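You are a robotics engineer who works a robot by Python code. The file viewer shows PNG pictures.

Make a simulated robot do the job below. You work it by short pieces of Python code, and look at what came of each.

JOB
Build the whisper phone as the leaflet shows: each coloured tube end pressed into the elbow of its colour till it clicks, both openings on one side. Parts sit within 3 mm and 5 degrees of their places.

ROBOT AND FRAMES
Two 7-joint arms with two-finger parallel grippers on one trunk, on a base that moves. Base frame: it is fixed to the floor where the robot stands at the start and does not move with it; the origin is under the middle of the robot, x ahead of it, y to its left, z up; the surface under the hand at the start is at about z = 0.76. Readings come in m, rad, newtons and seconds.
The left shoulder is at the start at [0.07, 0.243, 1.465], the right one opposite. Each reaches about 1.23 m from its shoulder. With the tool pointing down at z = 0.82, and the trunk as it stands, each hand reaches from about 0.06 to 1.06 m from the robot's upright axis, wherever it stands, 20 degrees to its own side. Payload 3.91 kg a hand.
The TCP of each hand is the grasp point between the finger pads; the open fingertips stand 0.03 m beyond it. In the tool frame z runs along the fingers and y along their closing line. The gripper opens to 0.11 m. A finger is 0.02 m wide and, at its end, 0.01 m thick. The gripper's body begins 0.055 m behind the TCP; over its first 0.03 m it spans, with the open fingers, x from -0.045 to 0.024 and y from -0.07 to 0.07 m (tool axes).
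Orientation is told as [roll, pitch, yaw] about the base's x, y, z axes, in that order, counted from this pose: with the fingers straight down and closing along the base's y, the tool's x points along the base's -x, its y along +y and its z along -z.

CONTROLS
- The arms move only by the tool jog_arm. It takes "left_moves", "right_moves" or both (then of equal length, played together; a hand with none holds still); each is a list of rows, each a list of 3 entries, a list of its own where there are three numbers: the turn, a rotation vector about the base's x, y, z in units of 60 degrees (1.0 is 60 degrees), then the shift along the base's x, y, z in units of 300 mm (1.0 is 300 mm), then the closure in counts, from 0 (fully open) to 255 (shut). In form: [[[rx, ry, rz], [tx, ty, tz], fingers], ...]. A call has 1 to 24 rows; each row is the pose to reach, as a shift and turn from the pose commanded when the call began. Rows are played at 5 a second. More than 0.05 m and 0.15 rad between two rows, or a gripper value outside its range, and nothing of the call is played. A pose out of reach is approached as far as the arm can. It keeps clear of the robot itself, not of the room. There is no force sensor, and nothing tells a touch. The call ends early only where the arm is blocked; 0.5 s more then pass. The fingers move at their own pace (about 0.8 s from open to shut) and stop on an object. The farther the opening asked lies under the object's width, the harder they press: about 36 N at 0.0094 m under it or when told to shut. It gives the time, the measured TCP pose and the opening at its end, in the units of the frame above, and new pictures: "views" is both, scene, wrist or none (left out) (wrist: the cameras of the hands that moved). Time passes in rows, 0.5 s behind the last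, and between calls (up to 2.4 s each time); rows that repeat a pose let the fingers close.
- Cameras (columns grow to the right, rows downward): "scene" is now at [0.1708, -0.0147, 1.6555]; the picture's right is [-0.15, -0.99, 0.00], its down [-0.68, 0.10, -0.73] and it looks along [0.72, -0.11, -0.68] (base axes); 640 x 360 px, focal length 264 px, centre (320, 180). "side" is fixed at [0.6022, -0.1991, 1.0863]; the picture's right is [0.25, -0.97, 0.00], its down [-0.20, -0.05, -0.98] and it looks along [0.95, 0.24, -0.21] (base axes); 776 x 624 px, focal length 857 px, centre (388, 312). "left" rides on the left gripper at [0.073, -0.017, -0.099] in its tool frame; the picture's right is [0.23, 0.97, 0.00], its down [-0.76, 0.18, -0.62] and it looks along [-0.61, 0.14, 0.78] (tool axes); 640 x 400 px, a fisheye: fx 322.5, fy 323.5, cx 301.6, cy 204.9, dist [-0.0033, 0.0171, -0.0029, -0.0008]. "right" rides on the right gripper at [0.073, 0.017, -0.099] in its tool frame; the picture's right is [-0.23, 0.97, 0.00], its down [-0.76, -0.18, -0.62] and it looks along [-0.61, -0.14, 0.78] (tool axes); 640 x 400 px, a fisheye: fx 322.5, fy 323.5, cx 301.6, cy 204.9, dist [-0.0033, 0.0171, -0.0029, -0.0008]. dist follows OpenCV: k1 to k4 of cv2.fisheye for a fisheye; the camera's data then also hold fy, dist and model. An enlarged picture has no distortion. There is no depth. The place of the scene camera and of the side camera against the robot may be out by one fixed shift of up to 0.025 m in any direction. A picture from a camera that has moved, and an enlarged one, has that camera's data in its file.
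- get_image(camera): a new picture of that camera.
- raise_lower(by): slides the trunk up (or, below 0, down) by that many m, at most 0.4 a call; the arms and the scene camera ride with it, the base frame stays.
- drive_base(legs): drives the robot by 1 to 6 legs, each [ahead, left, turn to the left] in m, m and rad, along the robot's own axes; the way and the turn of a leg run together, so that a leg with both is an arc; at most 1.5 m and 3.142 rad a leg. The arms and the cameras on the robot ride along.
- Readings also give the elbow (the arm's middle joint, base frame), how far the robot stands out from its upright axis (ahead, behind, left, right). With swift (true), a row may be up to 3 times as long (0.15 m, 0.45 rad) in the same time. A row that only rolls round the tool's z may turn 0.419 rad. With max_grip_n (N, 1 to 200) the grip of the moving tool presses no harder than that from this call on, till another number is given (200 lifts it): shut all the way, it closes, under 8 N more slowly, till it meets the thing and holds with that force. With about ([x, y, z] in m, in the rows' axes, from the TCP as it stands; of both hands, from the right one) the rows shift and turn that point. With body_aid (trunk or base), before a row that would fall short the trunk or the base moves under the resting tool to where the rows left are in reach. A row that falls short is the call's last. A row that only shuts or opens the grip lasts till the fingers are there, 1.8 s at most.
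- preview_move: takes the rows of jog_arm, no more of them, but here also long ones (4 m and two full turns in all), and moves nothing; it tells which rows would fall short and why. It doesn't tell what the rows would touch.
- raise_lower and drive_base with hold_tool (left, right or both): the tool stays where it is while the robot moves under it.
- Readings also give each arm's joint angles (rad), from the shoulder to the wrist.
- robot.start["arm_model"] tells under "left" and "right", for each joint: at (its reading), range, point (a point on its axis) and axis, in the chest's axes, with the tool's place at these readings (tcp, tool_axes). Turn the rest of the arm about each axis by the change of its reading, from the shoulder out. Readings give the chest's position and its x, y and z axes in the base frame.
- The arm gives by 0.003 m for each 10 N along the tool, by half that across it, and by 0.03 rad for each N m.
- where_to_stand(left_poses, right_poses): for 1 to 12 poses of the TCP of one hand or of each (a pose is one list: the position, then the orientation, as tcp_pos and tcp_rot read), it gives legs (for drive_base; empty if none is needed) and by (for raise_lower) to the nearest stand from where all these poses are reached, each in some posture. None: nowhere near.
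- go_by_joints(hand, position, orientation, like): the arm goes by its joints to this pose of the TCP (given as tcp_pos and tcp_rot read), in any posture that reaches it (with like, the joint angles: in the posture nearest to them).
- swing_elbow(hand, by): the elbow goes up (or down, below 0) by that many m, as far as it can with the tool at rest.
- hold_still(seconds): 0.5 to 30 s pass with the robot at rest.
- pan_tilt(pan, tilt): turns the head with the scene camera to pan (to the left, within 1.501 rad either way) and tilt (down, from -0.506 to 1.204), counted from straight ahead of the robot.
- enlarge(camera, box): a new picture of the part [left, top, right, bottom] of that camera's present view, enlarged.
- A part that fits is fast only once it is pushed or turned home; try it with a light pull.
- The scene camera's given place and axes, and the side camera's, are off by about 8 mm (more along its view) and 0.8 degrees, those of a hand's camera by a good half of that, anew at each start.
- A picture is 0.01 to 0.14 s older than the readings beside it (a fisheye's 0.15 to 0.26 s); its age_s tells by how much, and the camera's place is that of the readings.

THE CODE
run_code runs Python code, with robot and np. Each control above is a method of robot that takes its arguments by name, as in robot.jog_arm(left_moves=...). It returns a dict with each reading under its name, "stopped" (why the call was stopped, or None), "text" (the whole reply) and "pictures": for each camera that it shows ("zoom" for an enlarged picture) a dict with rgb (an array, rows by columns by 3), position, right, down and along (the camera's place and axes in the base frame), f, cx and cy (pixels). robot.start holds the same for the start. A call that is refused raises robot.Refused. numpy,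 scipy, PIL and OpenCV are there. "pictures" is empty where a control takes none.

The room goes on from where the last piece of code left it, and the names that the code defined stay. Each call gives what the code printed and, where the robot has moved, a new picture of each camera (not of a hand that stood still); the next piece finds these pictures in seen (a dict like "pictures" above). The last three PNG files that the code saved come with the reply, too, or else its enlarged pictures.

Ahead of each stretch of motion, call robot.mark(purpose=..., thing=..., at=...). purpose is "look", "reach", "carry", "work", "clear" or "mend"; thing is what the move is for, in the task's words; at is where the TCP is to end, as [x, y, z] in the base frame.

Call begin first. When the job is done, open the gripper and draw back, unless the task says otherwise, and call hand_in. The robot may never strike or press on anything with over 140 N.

Request:
begin()

```text
The code runs in /workdir/runs/start0.
clock: 0.0
left_tcp_pos: [0.7861, 0.3964, 0.9428]
left_tcp_rot: [-0.002, 0.001, 0.0]
left_width: 0.1101
left_joint angles: [0.55, 0.724, -0.628, 1.555, 0.871, -1.646, 0.445]
left_elbow: [0.3152, 0.5856, 1.1205]
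right_tcp_pos: [0.6441, -0.2861, 0.9828]
right_tcp_rot: [-0.003, 0.002, 0.001]
right_width: 0.1102
right_joint angles: [0.206, 0.445, -0.258, 1.979, 0.532, -2.014, 0.438]
right_elbow: [0.2056, -0.4685, 0.9925]
trunk travel left (down, up): [-0.91, 0.03]
robot x, y, heading: [0.0001, 0.0014, 0.001]
stands out: [0.84, 0.27, 0.684, 0.556]
chest position: [0.0105, 0.0012, 1.4648]
chest axes: [[1.0, 0.0, -0.0077], [0.0, 1.0, -0.001], [0.0077, 0.001, 1.0]]
head pan, tilt: [-0.15, 0.745]
at 0 s; pictures: scene, right, left, side
```

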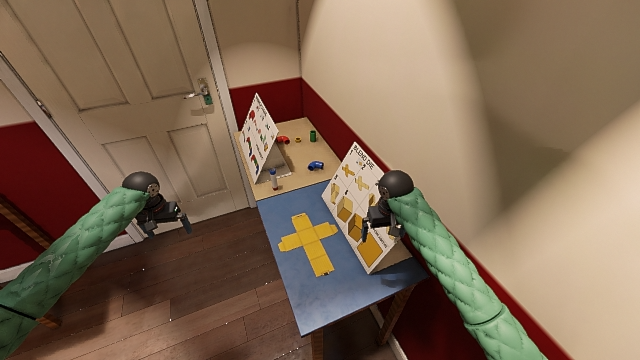

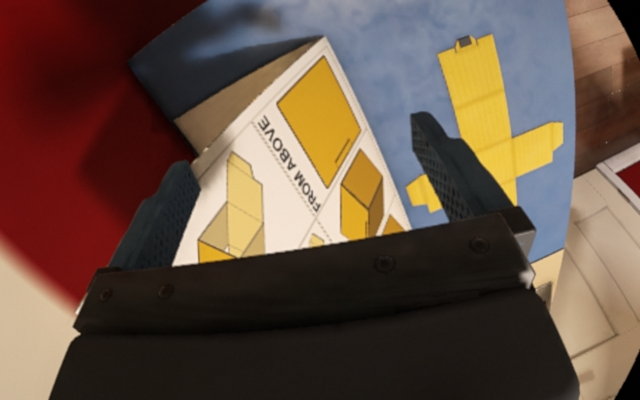

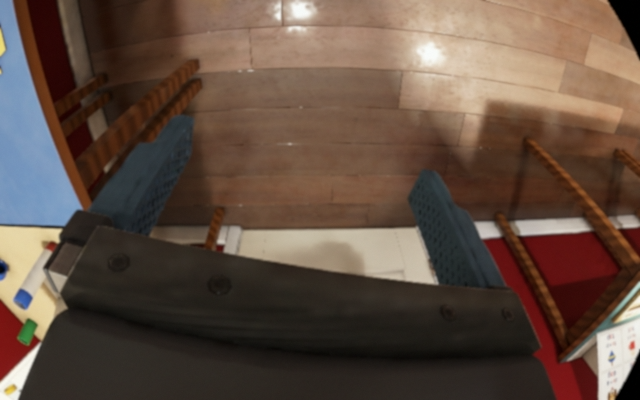

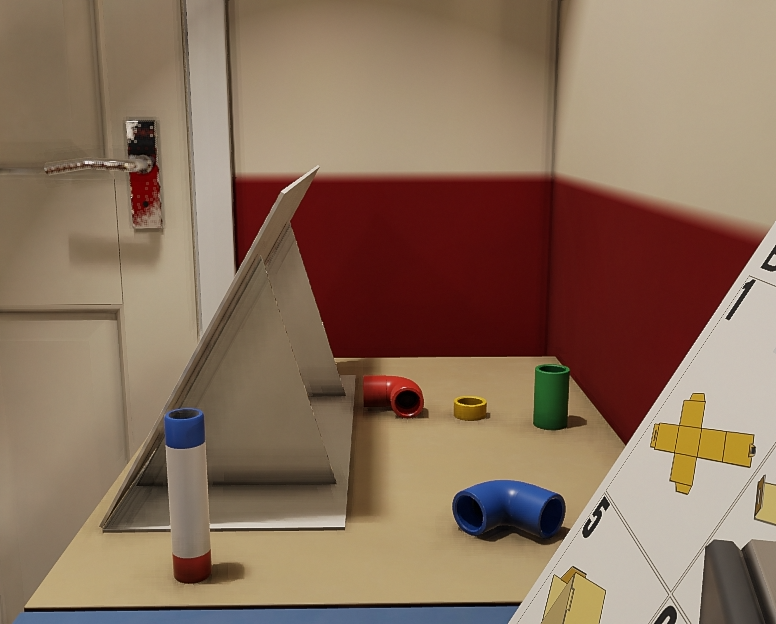

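```python
print(robot.start.keys())
print(robot.start["text"])
print(robot.start["arm_model"])
from PIL import Image
def sv(p,name):
    Image.fromarray(p['rgb']).save(name)
r=robot.enlarge(camera="scene",box=[225,85,345,200]); sv(r['pictures']['zoom'],'a.png'); z0=r['pictures']['zoom']
r=robot.enlarge(camera="scene",box=[235,88,295,188]); sv(r['pictures']['zoom'],'b.png')
print({k:v for k,v in z0.items() if k!='rgb'}, z0['rgb'].shape)
for k,p in robot.start['pictures'].items(): print(k,{k:v for k,v in p.items() if k!='rgb'})
```

```text
dict_keys(['stopped', 'text', 'clock', 'left_tcp_pos', 'left_tcp_rot', 'left_width', 'left_joint angles', 'left_elbow', 'right_tcp_pos', 'right_tcp_rot', 'right_width', 'right_joint angles', 'right_elbow', 'trunk travel left (down, up)', 'robot x, y, heading', 'stands out', 'chest position', 'chest axes', 'head pan, tilt', 'pictures', 'arm_model'])
clock: 0.0
left_tcp_pos: [0.7861, 0.3964, 0.9428]
left_tcp_rot: [-0.002, 0.001, 0.0]
left_width: 0.1101
left_joint angles: [0.55, 0.724, -0.628, 1.555, 0.871, -1.646, 0.445]
left_elbow: [0.3152, 0.5856, 1.1205]
right_tcp_pos: [0.6441, -0.2861, 0.9828]
right_tcp_rot: [-0.003, 0.002, 0.001]
right_width: 0.1102
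right_joint angles: [0.206, 0.445, -0.258, 1.979, 0.532, -2.014, 0.438]
right_elbow: [0.2056, -0.4685, 0.9925]
trunk travel left (down, up): [-0.91, 0.03]
robot x, y, heading: [0.0001, 0.0014, 0.001]
stands out: [0.84, 0.27, 0.684, 0.556]
chest position: [0.0105, 0.0012, 1.4648]
chest axes: [[1.0, 0.0, -0.0077], [0.0, 1.0, -0.001], [0.0077, 0.001, 1.0]]
head pan, tilt: [-0.15, 0.745]
{'left': {'at': [0.5496, 0.72379, -0.62814, 1.55474, 0.87022, -1.6455, 0.44523], 'range': [[-1.15192, 2.96706], [-0.40143, 2.56563], [-2.56563, 2.56563], [0.03491, 2.51327], [-2.86234, 2.86234], [-2.00713, 2.00713], [-3.00197, 3.00197]], 'point': [[0.0587, 0.1544, 0.0014], [0.0587, 0.241, 0.0014], [0.123, 0.3486, -0.1016], [0.3061, 0.5831, -0.3385], [0.4639, 0.5393, -0.3483], [0.7689, 0.3934, -0.3187], [0.7697, 0.3935, -0.3737]], 'axis': [[0.0, -1.0, -0.001], [0.8487, -0.0005, 0.5289], [-0.3963, -0.6628, 0.6353], [-0.2154, -0.6055, -0.7661], [-0.8987, 0.4298, -0.087], [-0.4309, -0.9024, -0.0071], [-0.0143, -0.0011, 0.9999]], 'slides': [False, False, False, False, False, False, False], 'tcp': [0.7717, 0.3936, -0.5087], 'tool_axes': [[-0.9999, 0.0002, -0.0143], [0.0002, 1.0, 0.0011], [0.0143, 0.0011, -0.9999]]}, 'right': {'at': [0.20595, 0.44576, -0.25918, 1.98008, 0.53302, -2.01341, 0.4386], 'range': [[-1.15192, 2.96706], [-0.40143, 2.56563], [-2.56563, 2.56563], [0.03491, 2.51327], [-2.86234, 2.86234], [-2.00713, 2.00713], [-3.00197, 3.00197]], 'point': [[0.0587, -0.1573, 0.001], [0.0587, -0.244, 0.001], [0.0897, -0.3138, -0.1422], [0.198, -0.4681, -0.4725], [0.3486, -0.4181, -0.4308], [0.6242, -0.288, -0.2814], [0.625, -0.288, -0.3364]], 'axis': [[0.0, -1.0, -0.001], [-0.9773, 0.0002, -0.212], [0.1913, -0.4303, -0.8822], [0.162, -0.8726, 0.4607], [0.812, 0.3832, 0.4402], [0.4245, -0.9054, 0.0052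], [0.0141, 0.0009, -0.9999]], 'slides': [False, False, False, False, False, False, False], 'tcp': [0.6269, -0.2878, -0.4714], 'tool_axes': [[-0.9999, 0.0002, -0.0141], [0.0002, 1.0, 0.0009], [0.0141, 0.0009, -0.9999]]}}
{'position': array([ 0.1708, -0.0147,  1.6555]), 'right': array([-0.1489, -0.9889,  0.0021]), 'down': array([-0.6758,  0.1002, -0.7303]), 'along': array([ 0.7219, -0.1102, -0.6832]), 'f': 827.5, 'cx': 429.6, 'cy': 297.4, 'age_s': 0.093} (360, 640, 3)
scene {'position': array([ 0.1708, -0.0147,  1.6555]), 'right': array([-0.1489, -0.9889,  0.0021]), 'down': array([-0.6758,  0.1002, -0.7303]), 'along': array([ 0.7219, -0.1102, -0.6832]), 'f': 264.4, 'cx': 320.0, 'cy': 180.0, 'age_s': 0.093}
right {'position': array([ 0.5692, -0.2688,  1.0823]), 'right': array([ 0.229 ,  0.9734, -0.0023]), 'down': array([ 0.7625, -0.1778,  0.6221]), 'along': array([ 0.6051, -0.1442, -0.7829]), 'f': 322.5, 'cx': 301.6, 'cy': 204.9, 'fy': 323.5, 'dist': array([-0.0033,  0.0171, -0.0029, -0.0008]), 'model': 'fisheye', 'age_s': 0.259}
left {'position': array([0.7141, 0.3789, 1.0404]), 'right': array([-2.256e-01,  9.742e-01,  6.000e-04]), 'down': array([0.7628, 0.1763, 0.622 ]), 'along': array([ 0.6059,  0.1407, -0.783 ]), 'f': 322.5, 'cx': 301.6, 'cy': 204.9, 'fy': 323.5, 'dist': array([-0.0033,  0.0171, -0.0029, -0.0008]), 'model': 'fisheye', 'age_s': 0.228}
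side {'position': array([ 0.6022, -0.1991,  1.0863]), 'right': array([ 0.2453, -0.9695,  0.    ]), 'down': array([-0.1997, -0.0505, -0.9786]), 'along': array([ 0.9487,  0.24  , -0.206 ]), 'f': 857.2, 'cx': 388.0, 'cy': 312.0, 'age_s': 0.113}
at 0 s; pictures: a.png, b.png
```

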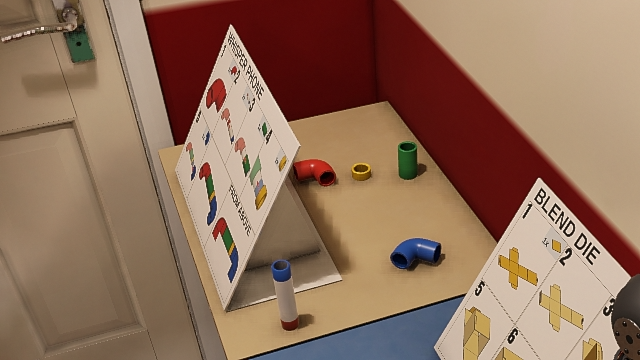

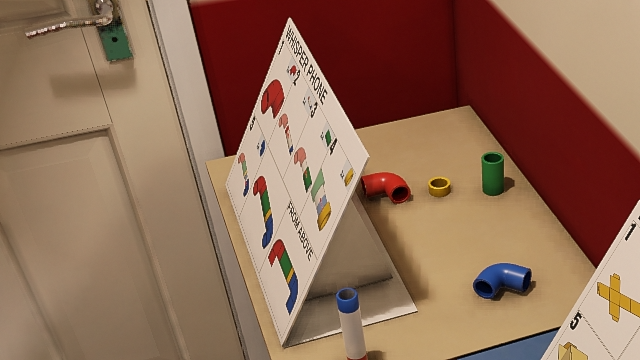

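```python
import cv2
r=robot.enlarge(camera="scene",box=[208,90,314,150]); a=r['pictures']['zoom']; sv(a,'a.png'); print({k:v for k,v in a.items() if k!='rgb'})
r=robot.enlarge(camera="scene",box=[208,135,314,195]); b=r['pictures']['zoom']; sv(b,'b.png'); print({k:v for k,v in b.items() if k!='rgb'})
```

```text
{'position': array([ 0.1708, -0.0147,  1.6555]), 'right': array([-0.1489, -0.9889,  0.0021]), 'down': array([-0.6758,  0.1002, -0.7303]), 'along': array([ 0.7219, -0.1102, -0.6832]), 'f': 1586.1, 'cx': 674.0, 'cy': 540.0, 'age_s': 0.093}
{'position': array([ 0.1708, -0.0147,  1.6555]), 'right': array([-0.1489, -0.9889,  0.0021]), 'down': array([-0.6758,  0.1002, -0.7303]), 'along': array([ 0.7219, -0.1102, -0.6832]), 'f': 1586.1, 'cx': 674.0, 'cy': 270.0, 'age_s': 0.093}
at 0 s; pictures: a.png, b.png
```

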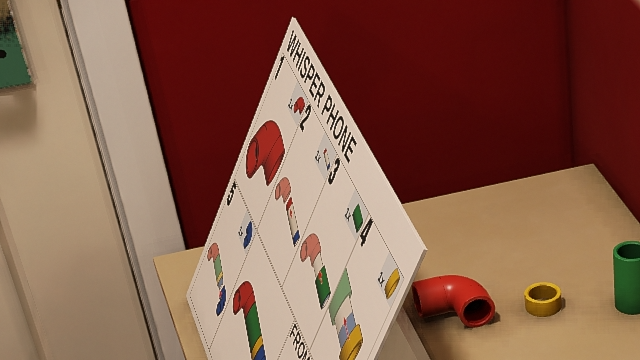

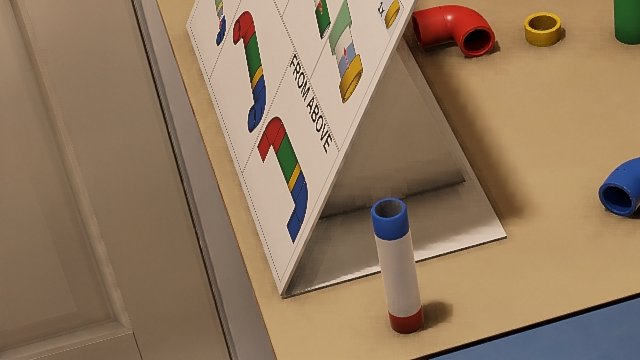

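```python
big=np.zeros((630,640,3),np.uint8); big[:360]=a['rgb']; big[270:]=b['rgb']
src=np.float32([[293,17],[427,253],[280,565],[187,298]]); dst=np.float32([[0,0],[1400,0],[1400,1100],[0,1100]])
H=cv2.getPerspectiveTransform(src,dst)
Image.fromarray(cv2.warpPerspective(big,H,(1400,1100),flags=cv2.INTER_CUBIC)).save('a.png')
r=robot.enlarge(camera="side",box=[340,340,600,560]); sv(r['pictures']['zoom'],'b.png'); s1=r['pictures']['zoom']
r=robot.enlarge(camera="side",box=[100,390,320,600]); sv(r['pictures']['zoom'],'c.png'); s2=r['pictures']['zoom']
```

```text
at 0 s; pictures: a.png, b.png, c.png
```

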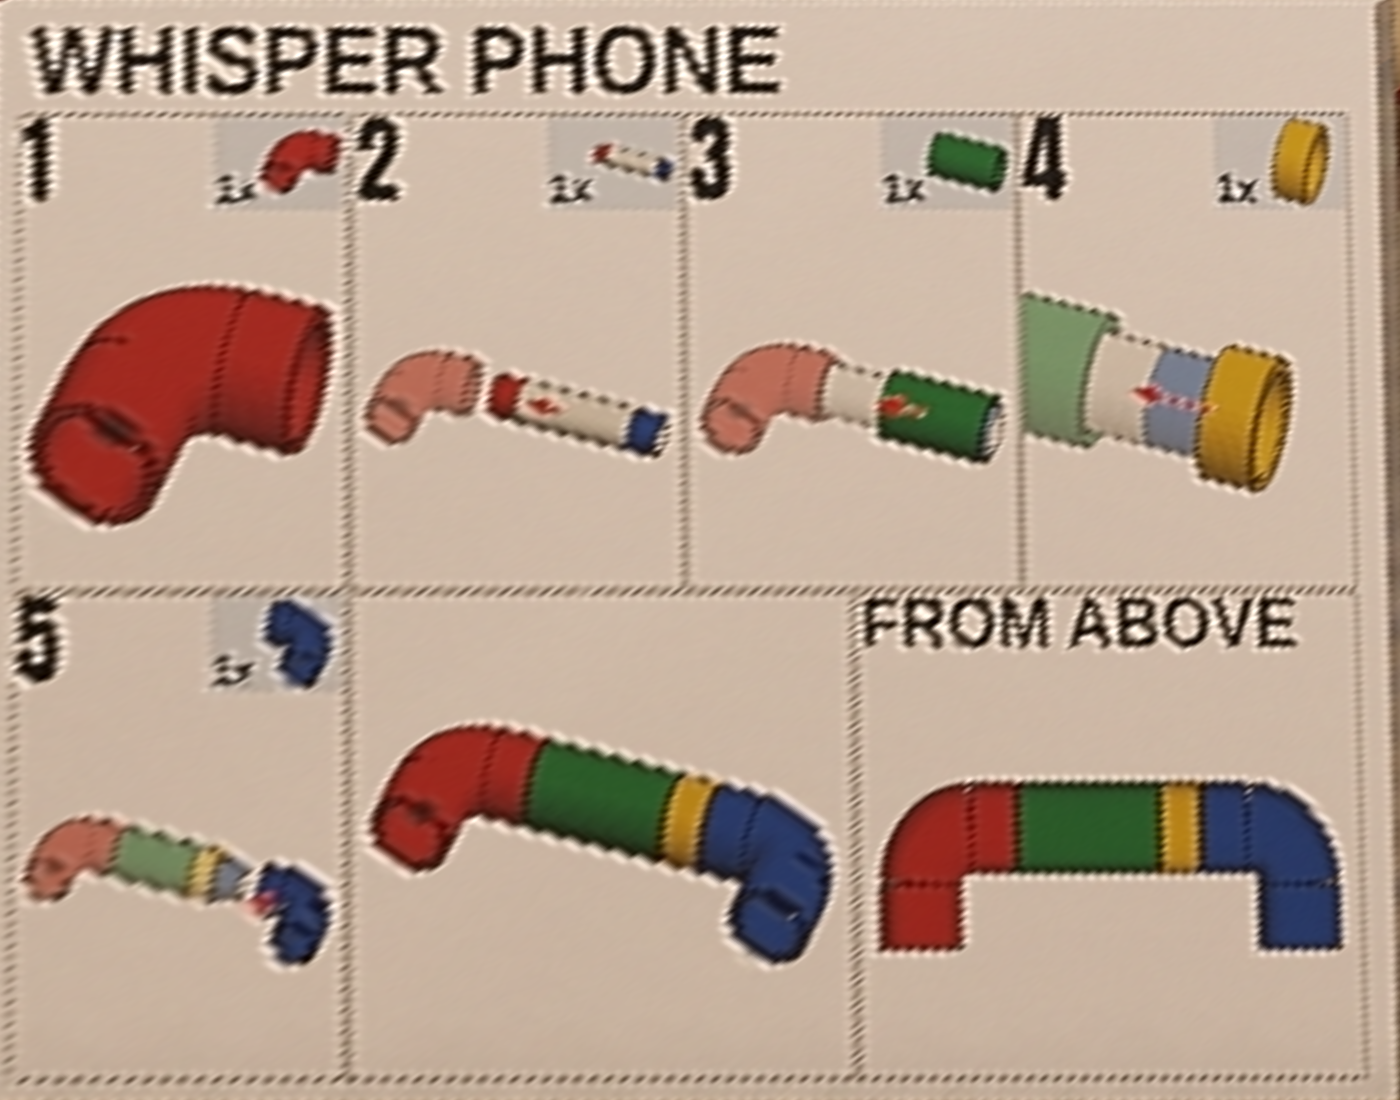

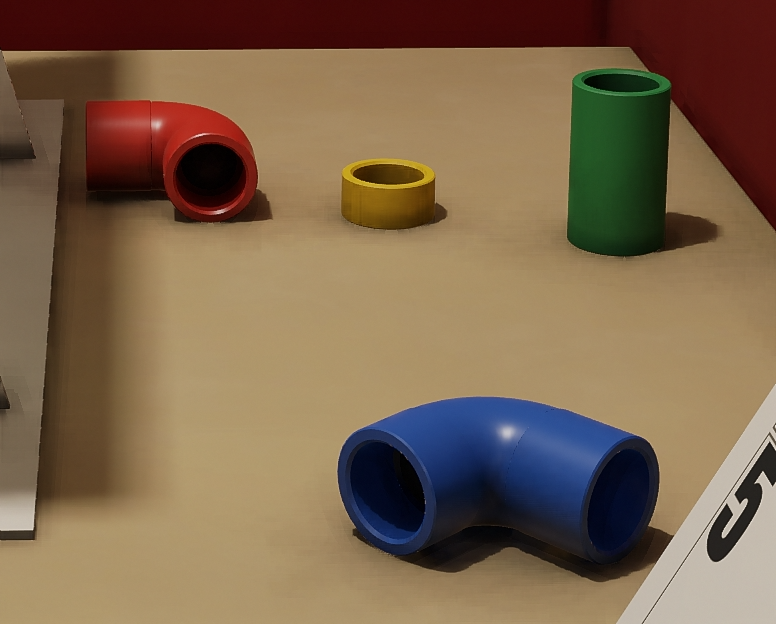

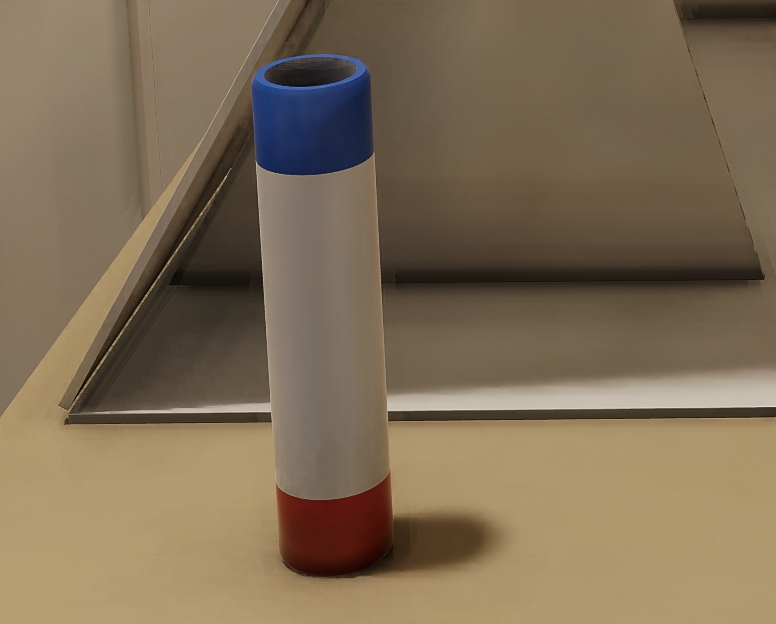

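```python
def ray(p,u,v):
    if p.get('model')=='fisheye':
        K=np.array([[p['f'],0,p['cx']],[0,p['fy'],p['cy']],[0,0,1]])
        xd=(u-p['cx'])/p['f']; yd=(v-p['cy'])/p['fy']; rd=np.hypot(xd,yd); th=rd; k=p['dist']
        for _ in range(20): th=rd/(1+k[0]*th**2+k[1]*th**4+k[2]*th**6+k[3]*th**8)
        s=np.sin(th)/max(rd,1e-9)
        d=p['right']*xd*s+p['down']*yd*s+p['along']*np.cos(th)
    else:
        d=p['right']*(u-p['cx'])/p['f']+p['down']*(v-p['cy'])/p['f']+p['along']
    return np.array(p['position']),d/np.linalg.norm(d)
def proj(p,X):
    X=np.atleast_2d(X)-p['position']; x=X@p['right']; y=X@p['down']; z=X@p['along']
    if p.get('model')=='fisheye':
        r=np.hypot(x,y); th=np.arctan2(r,z); k=p['dist']; rd=th*(1+k[0]*th**2+k[1]*th**4+k[2]*th**6+k[3]*th**8)
        return np.c_[p['cx']+p['f']*rd*x/np.maximum(r,1e-12),p['cy']+p['fy']*rd*y/np.maximum(r,1e-12)]
    return np.c_[p['cx']+p['f']*x/z,p['cy']+p['f']*y/z]
def onz(p,u,v,z):
    o,d=ray(p,u,v); return o+d*(z-o[2])/d[2]
def tri(*rs):
    A=np.zeros((3,3));B=np.zeros(3)
    for o,d in rs:
        M=np.eye(3)-np.outer(d,d);A+=M;B+=M@o
    X=np.linalg.solve(A,B)
    return X,[round(float(np.linalg.norm(np.cross(X-o,d))),4) for o,d in rs]
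np.set_printoptions(precision=4,suppress=True,linewidth=160)
S0=robot.start['pictures']['scene']; D0=robot.start['pictures']['side']
print('tube top',tri(ray(b,389,208),ray(s2,311,71)))
print('yellow top',tri(ray(a,543,292),ray(s1,389,173)))
print('red mouth',tri(ray(a,478,311),ray(s1,211,177)))
print('table far right corner',tri(ray(a,593,164),ray(s1,631,47)))
print('leaflet top left',tri(ray(a,293,17),ray(D0,318,167)))
print('leaflet top right',tri(ray(a,425,253),ray(D0,281,191)))
print('leaflet bottom right',tri(ray(b,282,297),ray(s2,68,422)))
print('leaflet base corner',tri(ray(b,506,237),ray(D0,345,526)))
print('green top',tri(ray(z0,408,146),ray(s1,621,82)))
print('blue mouth l',tri(ray(z0,401,260),ray(s1,387,492)))
print('blue mouth r',tri(ray(z0,437,254),ray(s1,622,500)))
```

```text
tube top (array([1.062 , 0.0538, 0.9097]), [0.0071, 0.0071])
yellow top (array([ 1.3895, -0.0803,  0.8308]), [0.0018, 0.0018])
red mouth (array([ 1.3724, -0.0209,  0.8291]), [0.0033, 0.0033])
table far right corner (array([ 1.6274, -0.1504,  0.8198]), [0.001, 0.001])
leaflet top left (array([1.5189, 0.114 , 1.0472]), [0.0011, 0.0011])
leaflet top right (array([1.1346, 0.0119, 1.0459]), [0.0041, 0.0041])
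leaflet bottom right (array([1.1079, 0.1504, 0.7938]), [0.0094, 0.0094])
leaflet base corner (array([ 1.1267, -0.0294,  0.8136]), [0.0078, 0.0078])
green top (array([ 1.3802, -0.1598,  0.8723]), [0.0013, 0.0013])
blue mouth l (array([ 1.1289, -0.119 ,  0.8358]), [0.0033, 0.0033])
blue mouth r (array([ 1.1263, -0.1738,  0.8421]), [0.0025, 0.0025])
at 0 s; pictures: none, as the robot has not moved
```

```python
def zoom(cam,u,v,w,name=None):
    asp={'scene':360/640,'side':624/776,'left':400/640,'right':400/640}[cam]
    h=w*asp
    p=robot.enlarge(camera=cam,box=[int(round(u-w/2)),int(round(v-h/2)),int(round(u+w/2)),int(round(v+h/2))])['pictures']['zoom']
    if name: sv(p,name)
    return p
zr=zoom('side',422,398,128,'a.png'); zb=zoom('side',509,510,128,'b.png'); zs=zoom('scene',310,152,104,'c.png')
for p in (zr,zb,zs): print(p['f'],p['cx'],p['cy'])
```

```text
5196.9 181.9 -209.4
5196.9 -345.6 -888.4
1626.8 381.5 352.3
at 0 s; pictures: a.png, b.png, c.png
```

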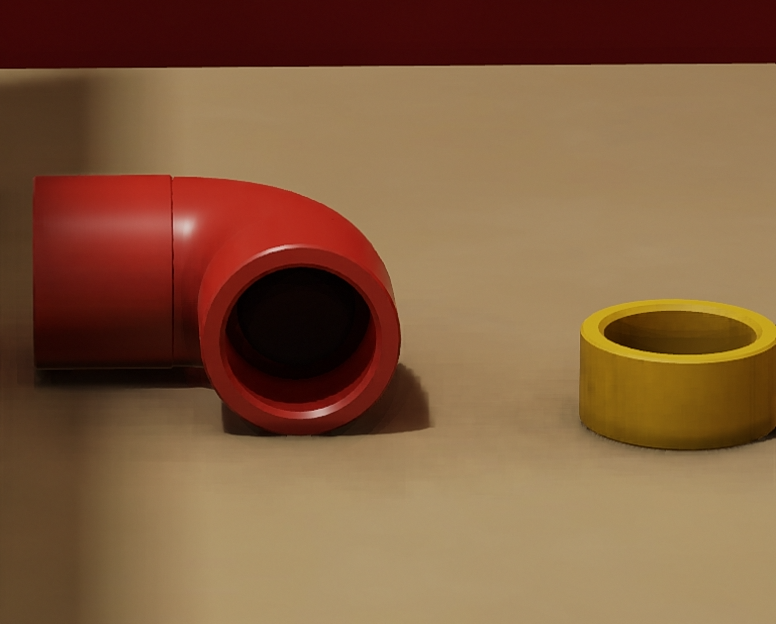

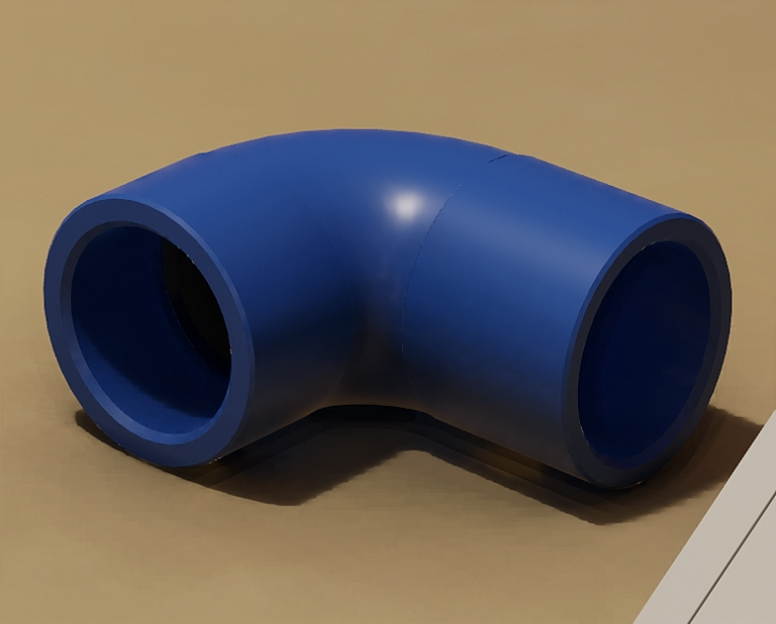

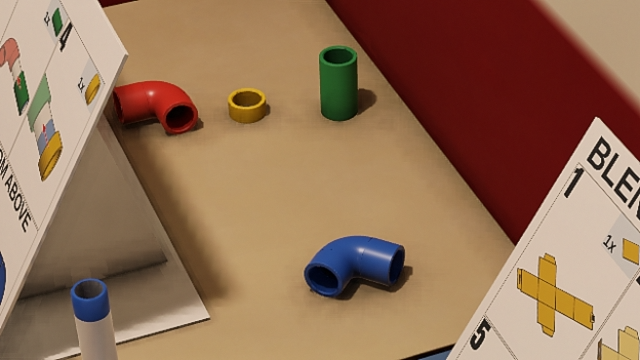

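```python
from scipy.optimize import least_squares
from scipy.spatial.transform import Rotation as Rot
from scipy import ndimage as ndi
def unit(v): v=np.array(v,float); return v/np.linalg.norm(v)
def circ(c,n,r,N=120):
    n=unit(n); e=unit(np.cross(n,[0,0,1] if abs(n[2])<0.9 else [1,0,0])); f=np.cross(n,e); t=np.linspace(0,2*np.pi,N)
    return np.array(c)+r*(np.outer(np.cos(t),e)+np.outer(np.sin(t),f))
def sil(p,c0,c1,r,N=30):
    c0=np.array(c0);c1=np.array(c1);ax=unit(c1-c0); w=p['position']-c0; w=w-ax*(w@ax); d=np.linalg.norm(w); w=w/d; s=np.cross(ax,w)
    ca=r/d; sa=np.sqrt(1-ca*ca); t=np.linspace(0,1,N)[:,None]
    return [c0+(c1-c0)*t+r*(ca*w+sg*sa*s) for sg in(1,-1)]
def draw(p,curves,name,scale=1,pts=None,crop=None,gain=1):
    im=np.clip(p['rgb'].astype(float)*gain,0,255).astype(np.uint8); im=cv2.resize(im,None,fx=scale,fy=scale,interpolation=cv2.INTER_CUBIC)
    for c in curves:
        q=(proj(p,c))*scale-0.5
        cv2.polylines(im,[np.round(q*16).astype(np.int32)],False,(0,255,255),1,cv2.LINE_AA,4)
    if pts is not None:
        for q in pts: cv2.circle(im,(int(q[0]*scale),int(q[1]*scale)),2,(255,255,0),-1)
    if crop: im=im[crop[1]*scale:crop[3]*scale,crop[0]*scale:crop[2]*scale]
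    if name: Image.fromarray(im).save(name)
    return im
def pdist(q,poly):
    A=poly[:-1];B=poly[1:];d=B-A; out=[]
    for x in np.atleast_2d(q):
        t=np.clip(((x-A)*d).sum(1)/np.maximum((d*d).sum(1),1e-12),0,1); e=x-(A+d*t[:,None]); n=np.linalg.norm(e,axis=1); i=n.argmin()
        out.append(n[i]*np.sign(d[i,0]*e[i,1]-d[i,1]*e[i,0]))
    return np.array(out)
for nm,p in (('a.png',zr),('b.png',zb)):
    im=(255*(p['rgb']/255.)**0.5).astype(np.uint8); Image.fromarray(cv2.resize(im,None,fx=2,fy=2,interpolation=cv2.INTER_CUBIC)[200:1050]).save(nm)
```

```text
at 0 s; pictures: a.png, b.png
```

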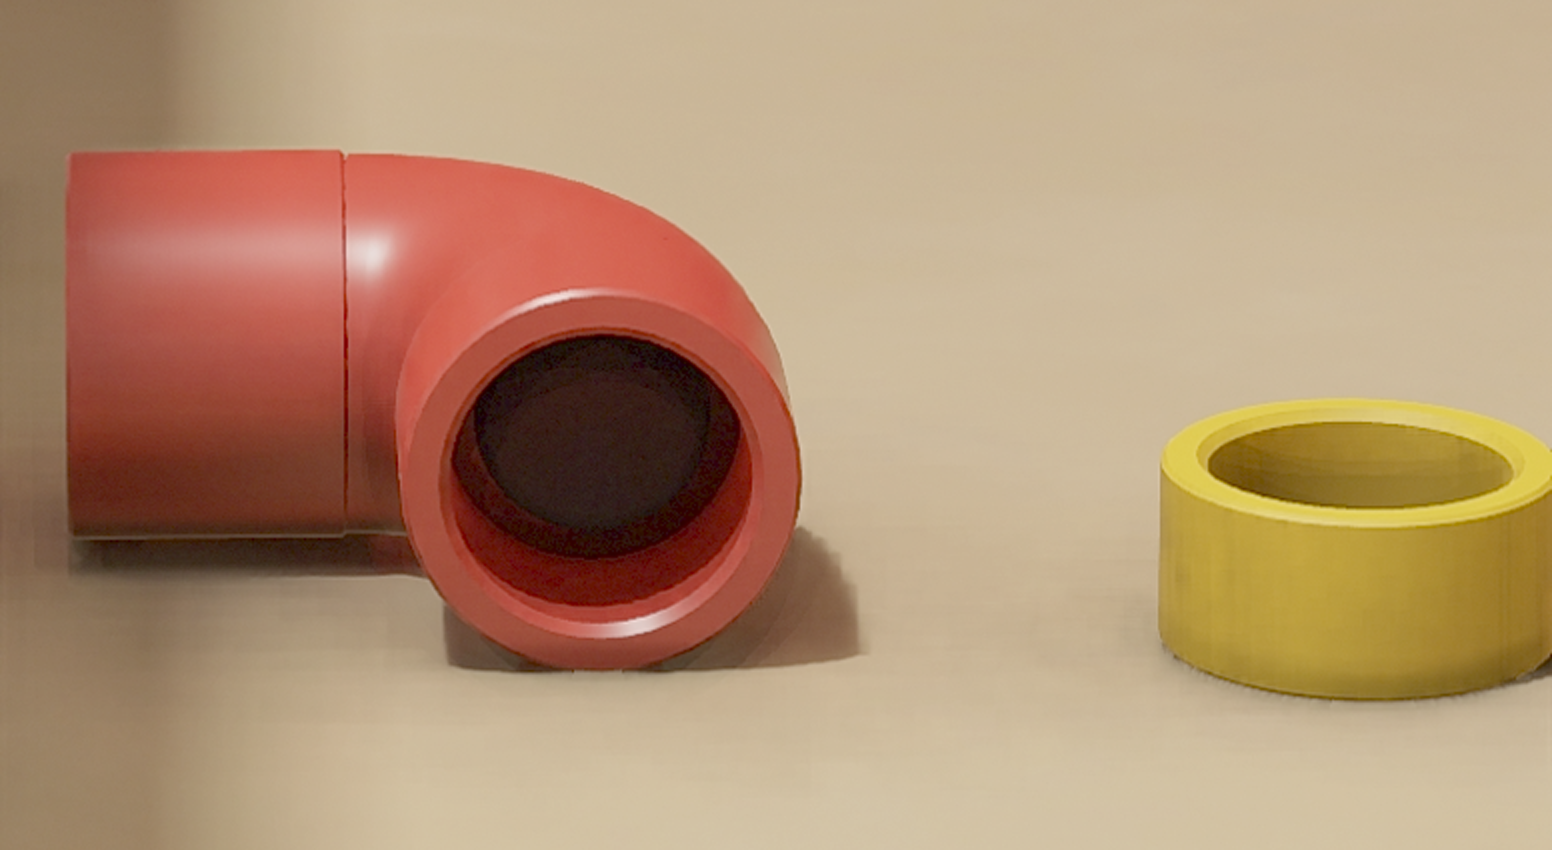

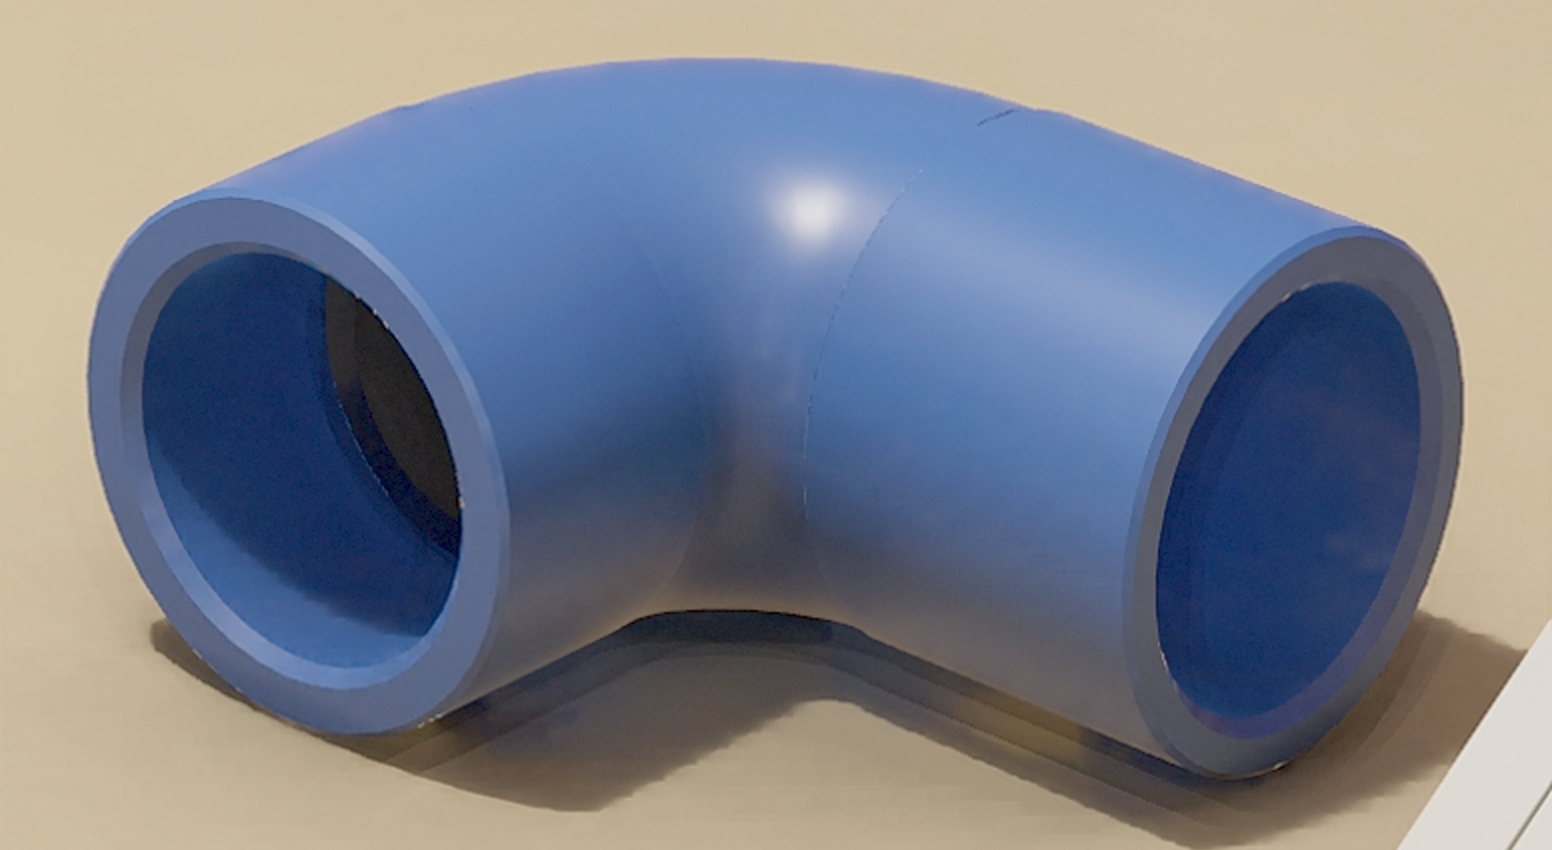

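```python
def P2(l): return np.array([[x/2,(y+200)/2] for x,y in l])
Z=np.array([0,0,1.])
def elbow_pts(xy,yaw,hand,R,Rb,L1,L2,zt):
    s=np.array([np.cos(yaw),np.sin(yaw),0]); m=hand*np.cross(Z,s)
    F=np.array([xy[0],xy[1],zt+R]); S1=F-s*L1; M1=S1-s*Rb+m*Rb; M=M1+m*L2
    return F,S1,M1,M,s,m
ZT=0.815
bo=dict(sock_in=P2([(142,400),(150,330),(185,272),(250,254),(330,275),(400,350),(450,450),(461,530),(440,620),(380,662),(300,655),(220,595),(165,500)]),
 sock_out=P2([(88,380),(100,290),(140,225),(200,192),(105,490),(160,610),(230,690),(330,733),(400,730),(511,520),(480,390),(400,260),(300,195)]),
 mouth_in=P2([(1157,580),(1170,480),(1220,365),(1290,296),(1345,282),(1400,325),(1421,420),(1400,560),(1340,665),(1240,718),(1180,690)]),
 mouth_out=P2([(1464,400),(1450,310),(1410,245),(1440,550),(1390,670),(1320,748),(1240,780),(1122,600),(1140,470),(1200,335),(1290,243)]),
 seam2=P2([(805,470),(815,370),(860,250),(920,172),(1000,115),(820,570)]),
 seam1=P2([(400,107),(710,440),(690,560),(655,260)]),
 floor=P2([(322,330),(340,410),(385,490),(440,555)]),
 s_sil=P2([(250,170),(350,125),(500,682),(600,636)]), m_sil=P2([(1100,128),(1300,205),(900,648),(1100,738)]))
def sd(p,q,curves):
    return np.min([np.abs(pdist(q,proj(p,c))) for c in curves],0)
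def bcur(x):
    F,S1,M1,M,s,m=elbow_pts(x[:2],x[2],1,*x[3:7],ZT); R=x[3]
    return dict(sock_in=[circ(F-s*.001,s,x[7])],sock_out=[circ(F-s*.0005,s,R)],mouth_in=[circ(M-m*.001,m,x[8])],mouth_out=[circ(M-m*.0005,m,R)],seam2=[circ(M1,m,R)],seam1=[circ(S1,s,R)],floor=[circ(F-s*x[9],s,x[7])],s_sil=sil(zb,F,S1,R),m_sil=sil(zb,M1,M,R))
def res(x):
    c=bcur(x); return np.concatenate([sd(zb,bo[k],c[k]) for k in bo])
F0=onz(zb,150,330,ZT+.016)
o=least_squares(res,[F0[0],F0[1],np.radians(150),.016,.019,.0185,.023,.012,.013,.018],x_scale=[.001,.001,.03]+[.001]*7)
xb=o.x; print(xb,np.degrees(xb[2]),np.sqrt(np.mean(o.fun**2)))
draw(zb,sum(bcur(xb).values(),[]),'b.png',2,crop=(0,100,776,525))
ro=dict(sock_in=P2([(453,470),(470,390),(520,352),(600,334),(690,360),(753,470),(720,555),(600,606),(490,560)]),
 sock_out=P2([(400,490),(802,480),(600,288),(600,670),(460,345),(745,345),(745,615),(460,615)]),
 seam2=P2([(344,160),(344,300),(345,520)]),mouth_out=P2([(67,170),(66,300),(69,520)]),m_sil=P2([(100,152),(300,150),(100,539),(300,537)]))
def rcur(x):
    F,S1,M1,M,s,m=elbow_pts(x[:2],x[2],-1,*xb[3:7],x[3]); R=xb[3]
    return dict(sock_in=[circ(F-s*.001,s,xb[7])],sock_out=[circ(F-s*.0005,s,R)],mouth_out=[circ(M-m*.0005,m,R)],seam2=[circ(M1,m,R)],m_sil=sil(zr,M1,M,R),s_sil=sil(zr,F,S1,R),floor=[circ(F-s*xb[9],s,xb[7])])
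def res(x):
    c=rcur(x); return np.concatenate([sd(zr,ro[k],c[k]) for k in ro])
F0=onz(zr,300,340,ZT+.016)
o=least_squares(res,[F0[0],F0[1],np.radians(194),ZT],x_scale=[.001,.001,.03,.001])
xr=o.x; print(xr,np.degrees(xr[2]),np.sqrt(np.mean(o.fun**2)))
draw(zr,sum(rcur(xr).values(),[]),'a.png',2,crop=(0,100,776,525));
```

```text
[ 1.1443 -0.1189  2.5688  0.0159  0.0196  0.0177  0.0228  0.012   0.0125  0.0165] 147.18323771085082 1.3888132427782074
[ 1.3731 -0.0236  3.4262  0.8149] 196.30787053236625 2.0373284042469693
at 0 s; pictures: b.png, a.png
```

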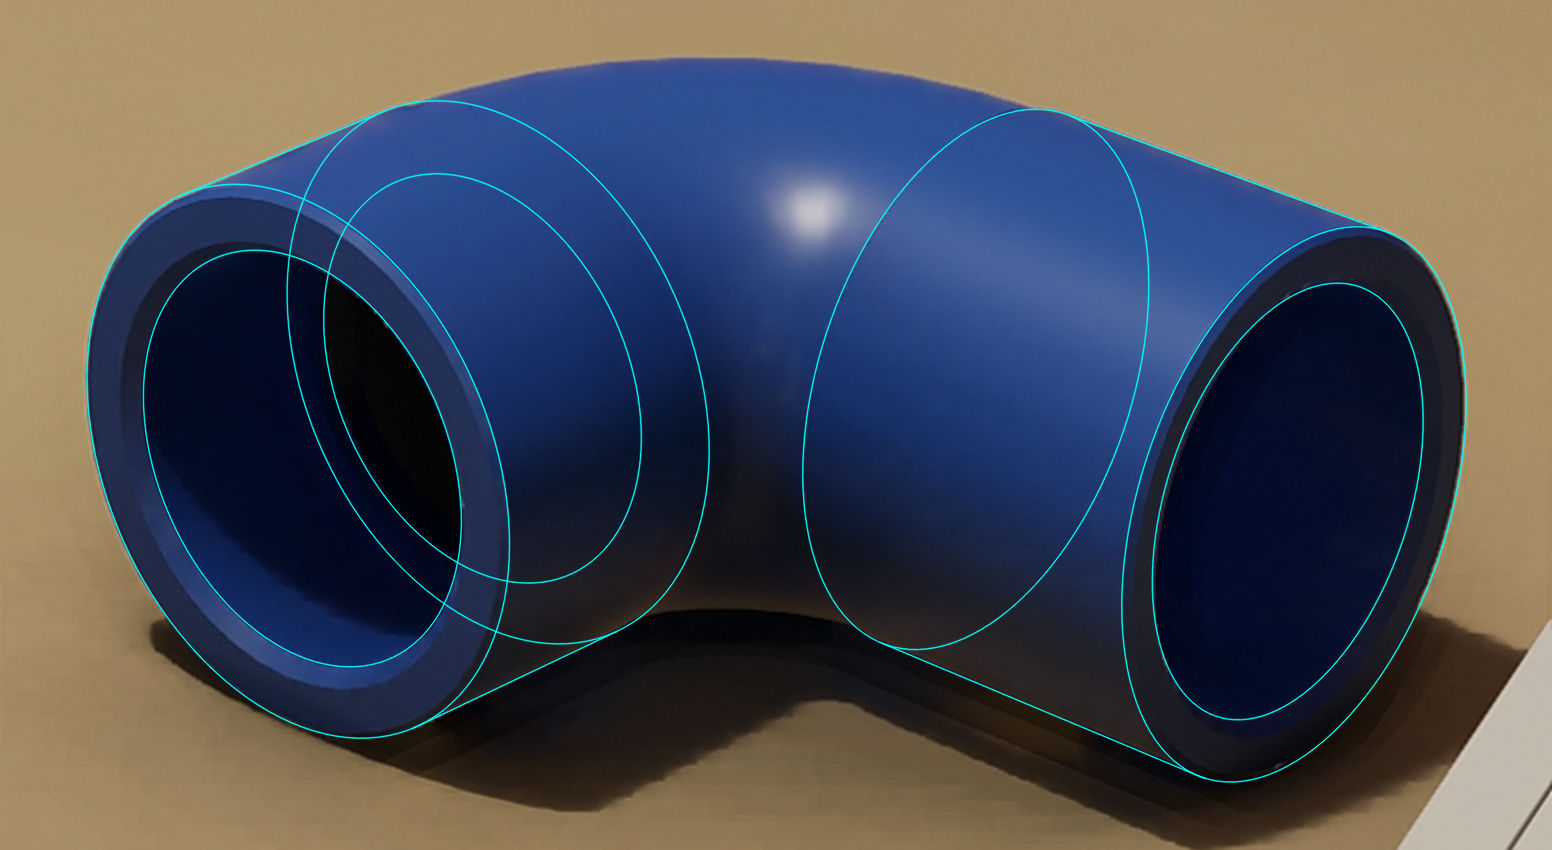

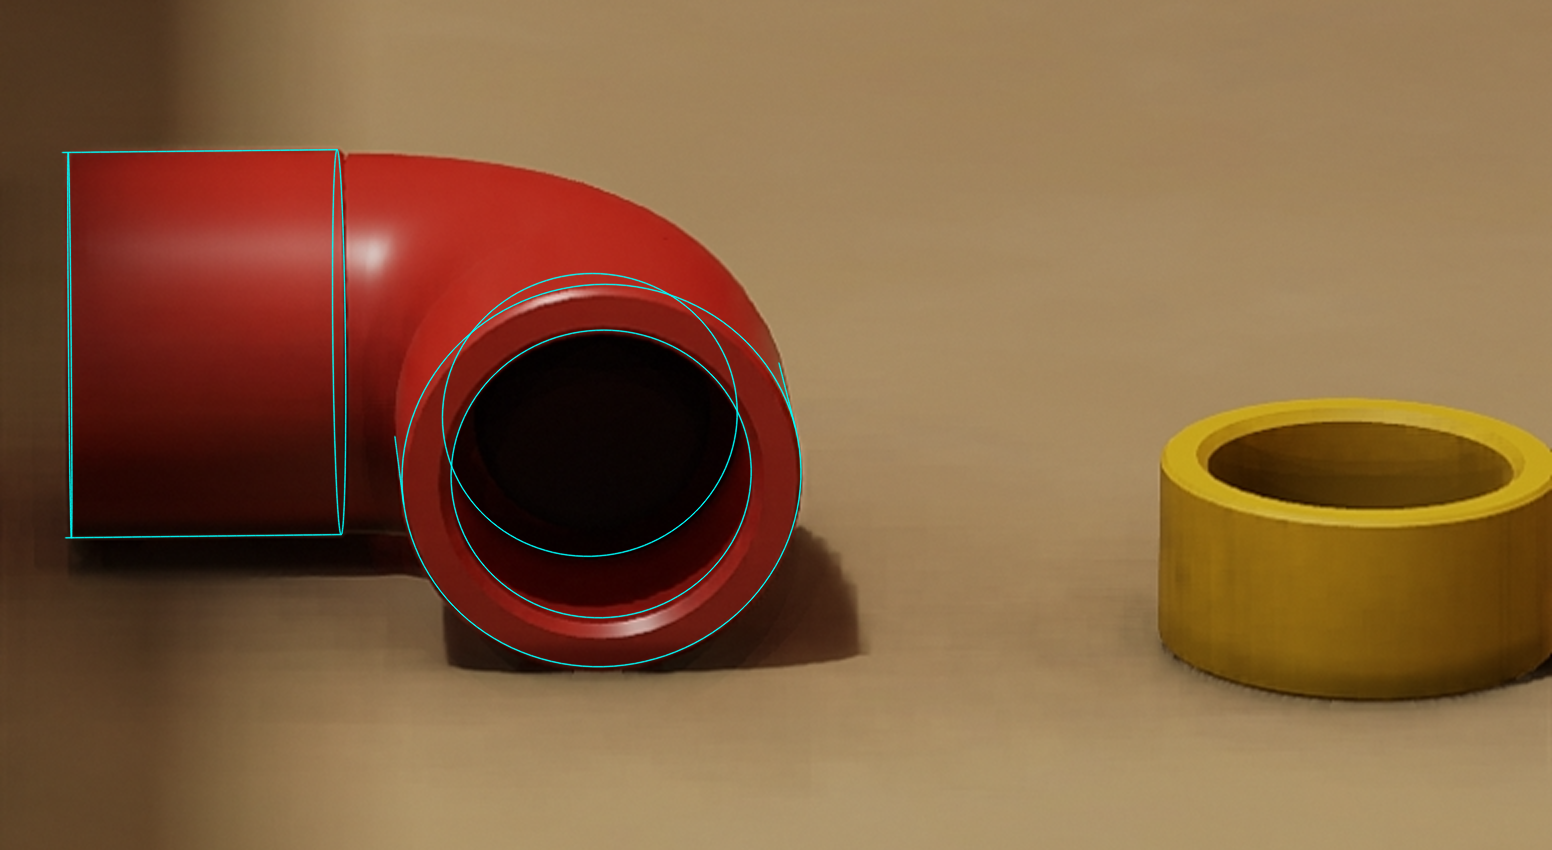

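```python
zg=zoom('side',551,397,128,'a.png'); zt_=zoom('side',188,495,230,'b.png'); zy=zoom('side',470,408,128); zt2=zoom('side',185,440,128,'c.png')
```

```text
at 0 s; pictures: a.png, b.png, c.png
```

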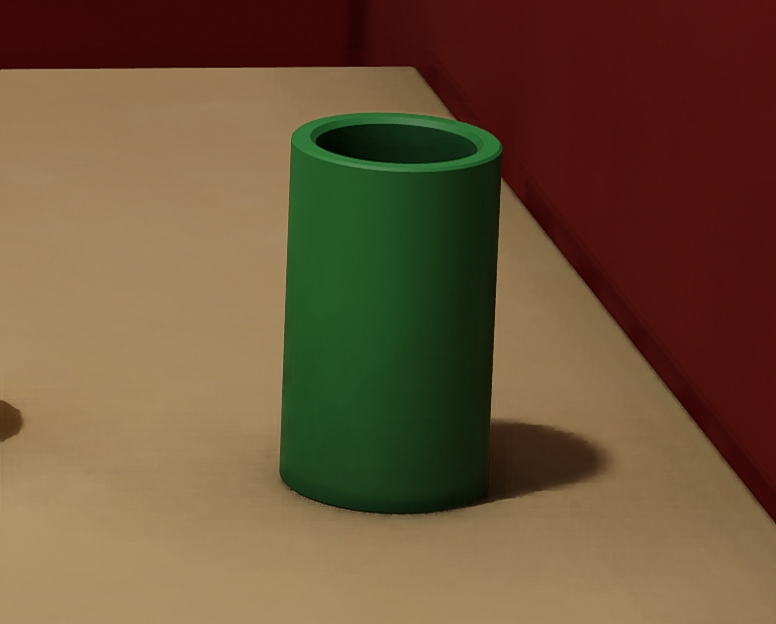

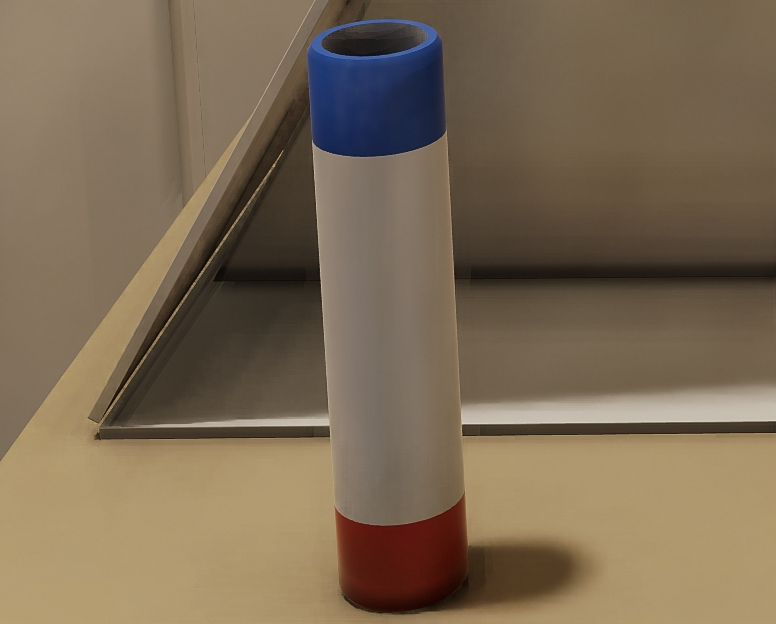

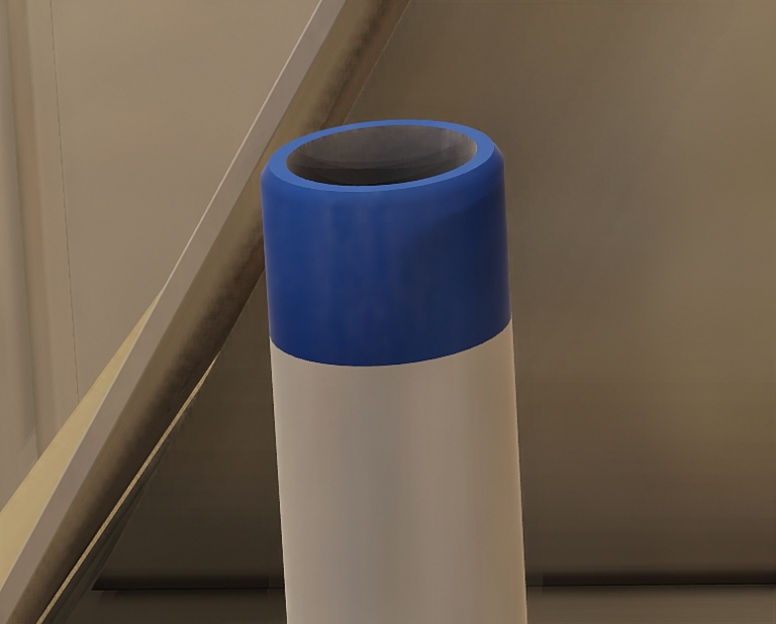

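```python
def fitcyl(p,obs,x0,curf):
    def res(x):
        c=curf(x); return np.concatenate([sd(p,np.array(obs[k],float),c[k]) for k in obs])
    o=least_squares(res,x0,x_scale=.001); print(o.x,np.sqrt(np.mean(o.fun**2))); return o.x
def cc(p):
    def f(x):
        B=np.array([x[0],x[1],ZT]); T=B+Z*x[3]
        d=dict(sil=sil(p,B,T,x[2]),top=[circ(T-Z*.0005,Z,x[2])],bot=[circ(B+Z*.0005,Z,x[2])],inn=[circ(T-Z*.0015,Z,x[4])])
        if len(x)>5: d.update(top=[circ(T,Z,x[4])],b1=[circ(T-Z*x[5],Z,x[2])],b2=[circ(B+Z*x[5],Z,x[2])],bot=[circ(B+Z*.0015,Z,x[2])])
        return d
    return f
g0=onz(zg,385,480,ZT)
xg=fitcyl(zg,dict(sil=[(290,170),(281,450),(501,175),(489,460)],top=[(395,172),(340,166),(460,168)],bot=[(385,513),(330,505),(440,510)],inn=[(316,141),(477,147),(395,124)]),[g0[0],g0[1],.016,.056,.0125],cc(zg))
y0=onz(zr,680,420,ZT)
xy_=fitcyl(zr,dict(sil=P2([(1161,480),(1159,620)]),top=P2([(1360,526),(1250,514),(1480,515)]),bot=P2([(1360,698),(1250,686),(1480,686)]),inn=P2([(1208,465),(1513,465),(1360,421)])),[y0[0],y0[1],.016,.014,.0125],cc(zr))
t0=onz(zt_,403,580,ZT)
xt=fitcyl(zt_,dict(sil=[(310,80),(323,300),(338,560),(443,70),(456,300),(467,550)],top=[(375,19),(375,59),(312,44),(438,34)],b1=[(370,156),(420,148)],b2=[(390,525),(440,515)],bot=[(395,611),(440,601)]),[t0[0],t0[1],.012,.105,.011,.0165],cc(zt_))
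print('tableB side',onz(D0,24,607,ZT),onz(D0,515,604,ZT),onz(D0,556,356,ZT),onz(D0,625,441,ZT))
print('tableB scene',[onz(S0,*q,ZT) for q in[(234,133),(307,118),(256,200),(335,178)]])
print('tableA',[onz(S0,*q,.76) for q in[(257,202),(301,336),(426,279)]])
print('floor: door',[onz(S0,*q,0) for q in[(248,207),(145,238),(0,281),(48,325),(317,358)]])
print('door handle',tri(ray(S0,184,98),ray(D0,46,166)),tri(ray(S0,203,94),ray(D0,140,163)))
print('leafletB', onz(D0,104,530,ZT),onz(D0,345,528,ZT),onz(D0,355,378,ZT), 'fins',onz(D0,335,484,ZT+.002),onz(D0,345,395,ZT+.002))
print('leafletA bottom',onz(S0,321,196,.76),onz(S0,369,274,.76),onz(S0,412,257,.76),'top',onz(S0,355,141,.76+.235))
```

```text
[ 1.387  -0.1586  0.016   0.0552  0.0127] 1.243401343306468
[ 1.3954 -0.0811  0.0162  0.0153  0.0125] 1.106532640504474
[1.0467 0.039  0.0116 0.1061 0.0109 0.0179] 0.8847239021292791
tableB side [0.99   0.1179 0.815 ] [ 1.0635 -0.1593  0.815 ] [ 1.6467 -0.1489  0.815 ] [ 1.3598 -0.2265  0.815 ]
tableB scene [array([1.5216, 0.2791, 0.815 ]), array([ 1.6279, -0.1543,  0.815 ]), array([0.9748, 0.1408, 0.815 ]), array([ 1.0622, -0.2219,  0.815 ])]
tableA [array([1.0142, 0.1462, 0.76  ]), array([0.4391, 0.0014, 0.76  ]), array([ 0.5541, -0.4542,  0.76  ])]
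floor: door [array([ 1.6846,  0.3549, -0.    ]), array([1.4881, 1.0951, 0.    ]), array([1.2759, 1.9157, 0.    ]), array([0.9399, 1.4521, 0.    ]), array([ 0.5493, -0.0591,  0.    ])]
door handle (array([1.5349, 0.4771, 1.0411]), [0.0064, 0.0064]) (array([1.5852, 0.3861, 1.0395]), [0.0152, 0.0152])
leafletB [1.0893 0.128  0.815 ] [ 1.1333 -0.0337  0.815 ] [1.4931 0.0646 0.815 ] fins [ 1.2002 -0.0051  0.817 ] [1.4233 0.055  0.817 ]
leafletA bottom [ 1.0085 -0.1475  0.76  ] [ 0.6022 -0.2597  0.76  ] [ 0.6443 -0.44    0.76  ] top [ 1.0916 -0.3085  0.995 ]
at 0 s; pictures: none, as the robot has not moved
```

```python
hl=zoom('scene',160,205,136); hr=zoom('scene',388,205,136)
def RT(rpy): return Rot.from_euler('xyz',rpy).as_matrix()@np.diag([-1.,1,-1])
def box(T,p,lo,hi):
    c=[np.array([x,y,z]) for x in(lo[0],hi[0]) for y in(lo[1],hi[1]) for z in(lo[2],hi[2])]
    E=[(0,1),(2,3),(4,5),(6,7),(0,2),(1,3),(4,6),(5,7),(0,4),(1,5),(2,6),(3,7)]
    return [np.linspace(p+T@c[i],p+T@c[j],6) for i,j in E]
def handcurves(p,T,w):
    return box(T,p,(-.01,w/2,-.03),(.01,w/2+.01,.03))+box(T,p,(-.01,-w/2-.01,-.03),(.01,-w/2,.03))+box(T,p,(-.045,-.07,-.085),(.024,.07,-.055))
st=robot.start
draw(hl,handcurves(np.array(st['left_tcp_pos']),RT(st['left_tcp_rot']),.11),'a.png',2,gain=1.8)
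draw(hr,handcurves(np.array(st['right_tcp_pos']),RT(st['right_tcp_rot']),.11),'b.png',2,gain=1.8)
L0=st['pictures']['left']
draw(L0,handcurves(np.array(st['left_tcp_pos']),RT(st['left_tcp_rot']),.11),'c.png',2,gain=1.8);
```

```text
at 0 s; pictures: a.png, b.png, c.png
```

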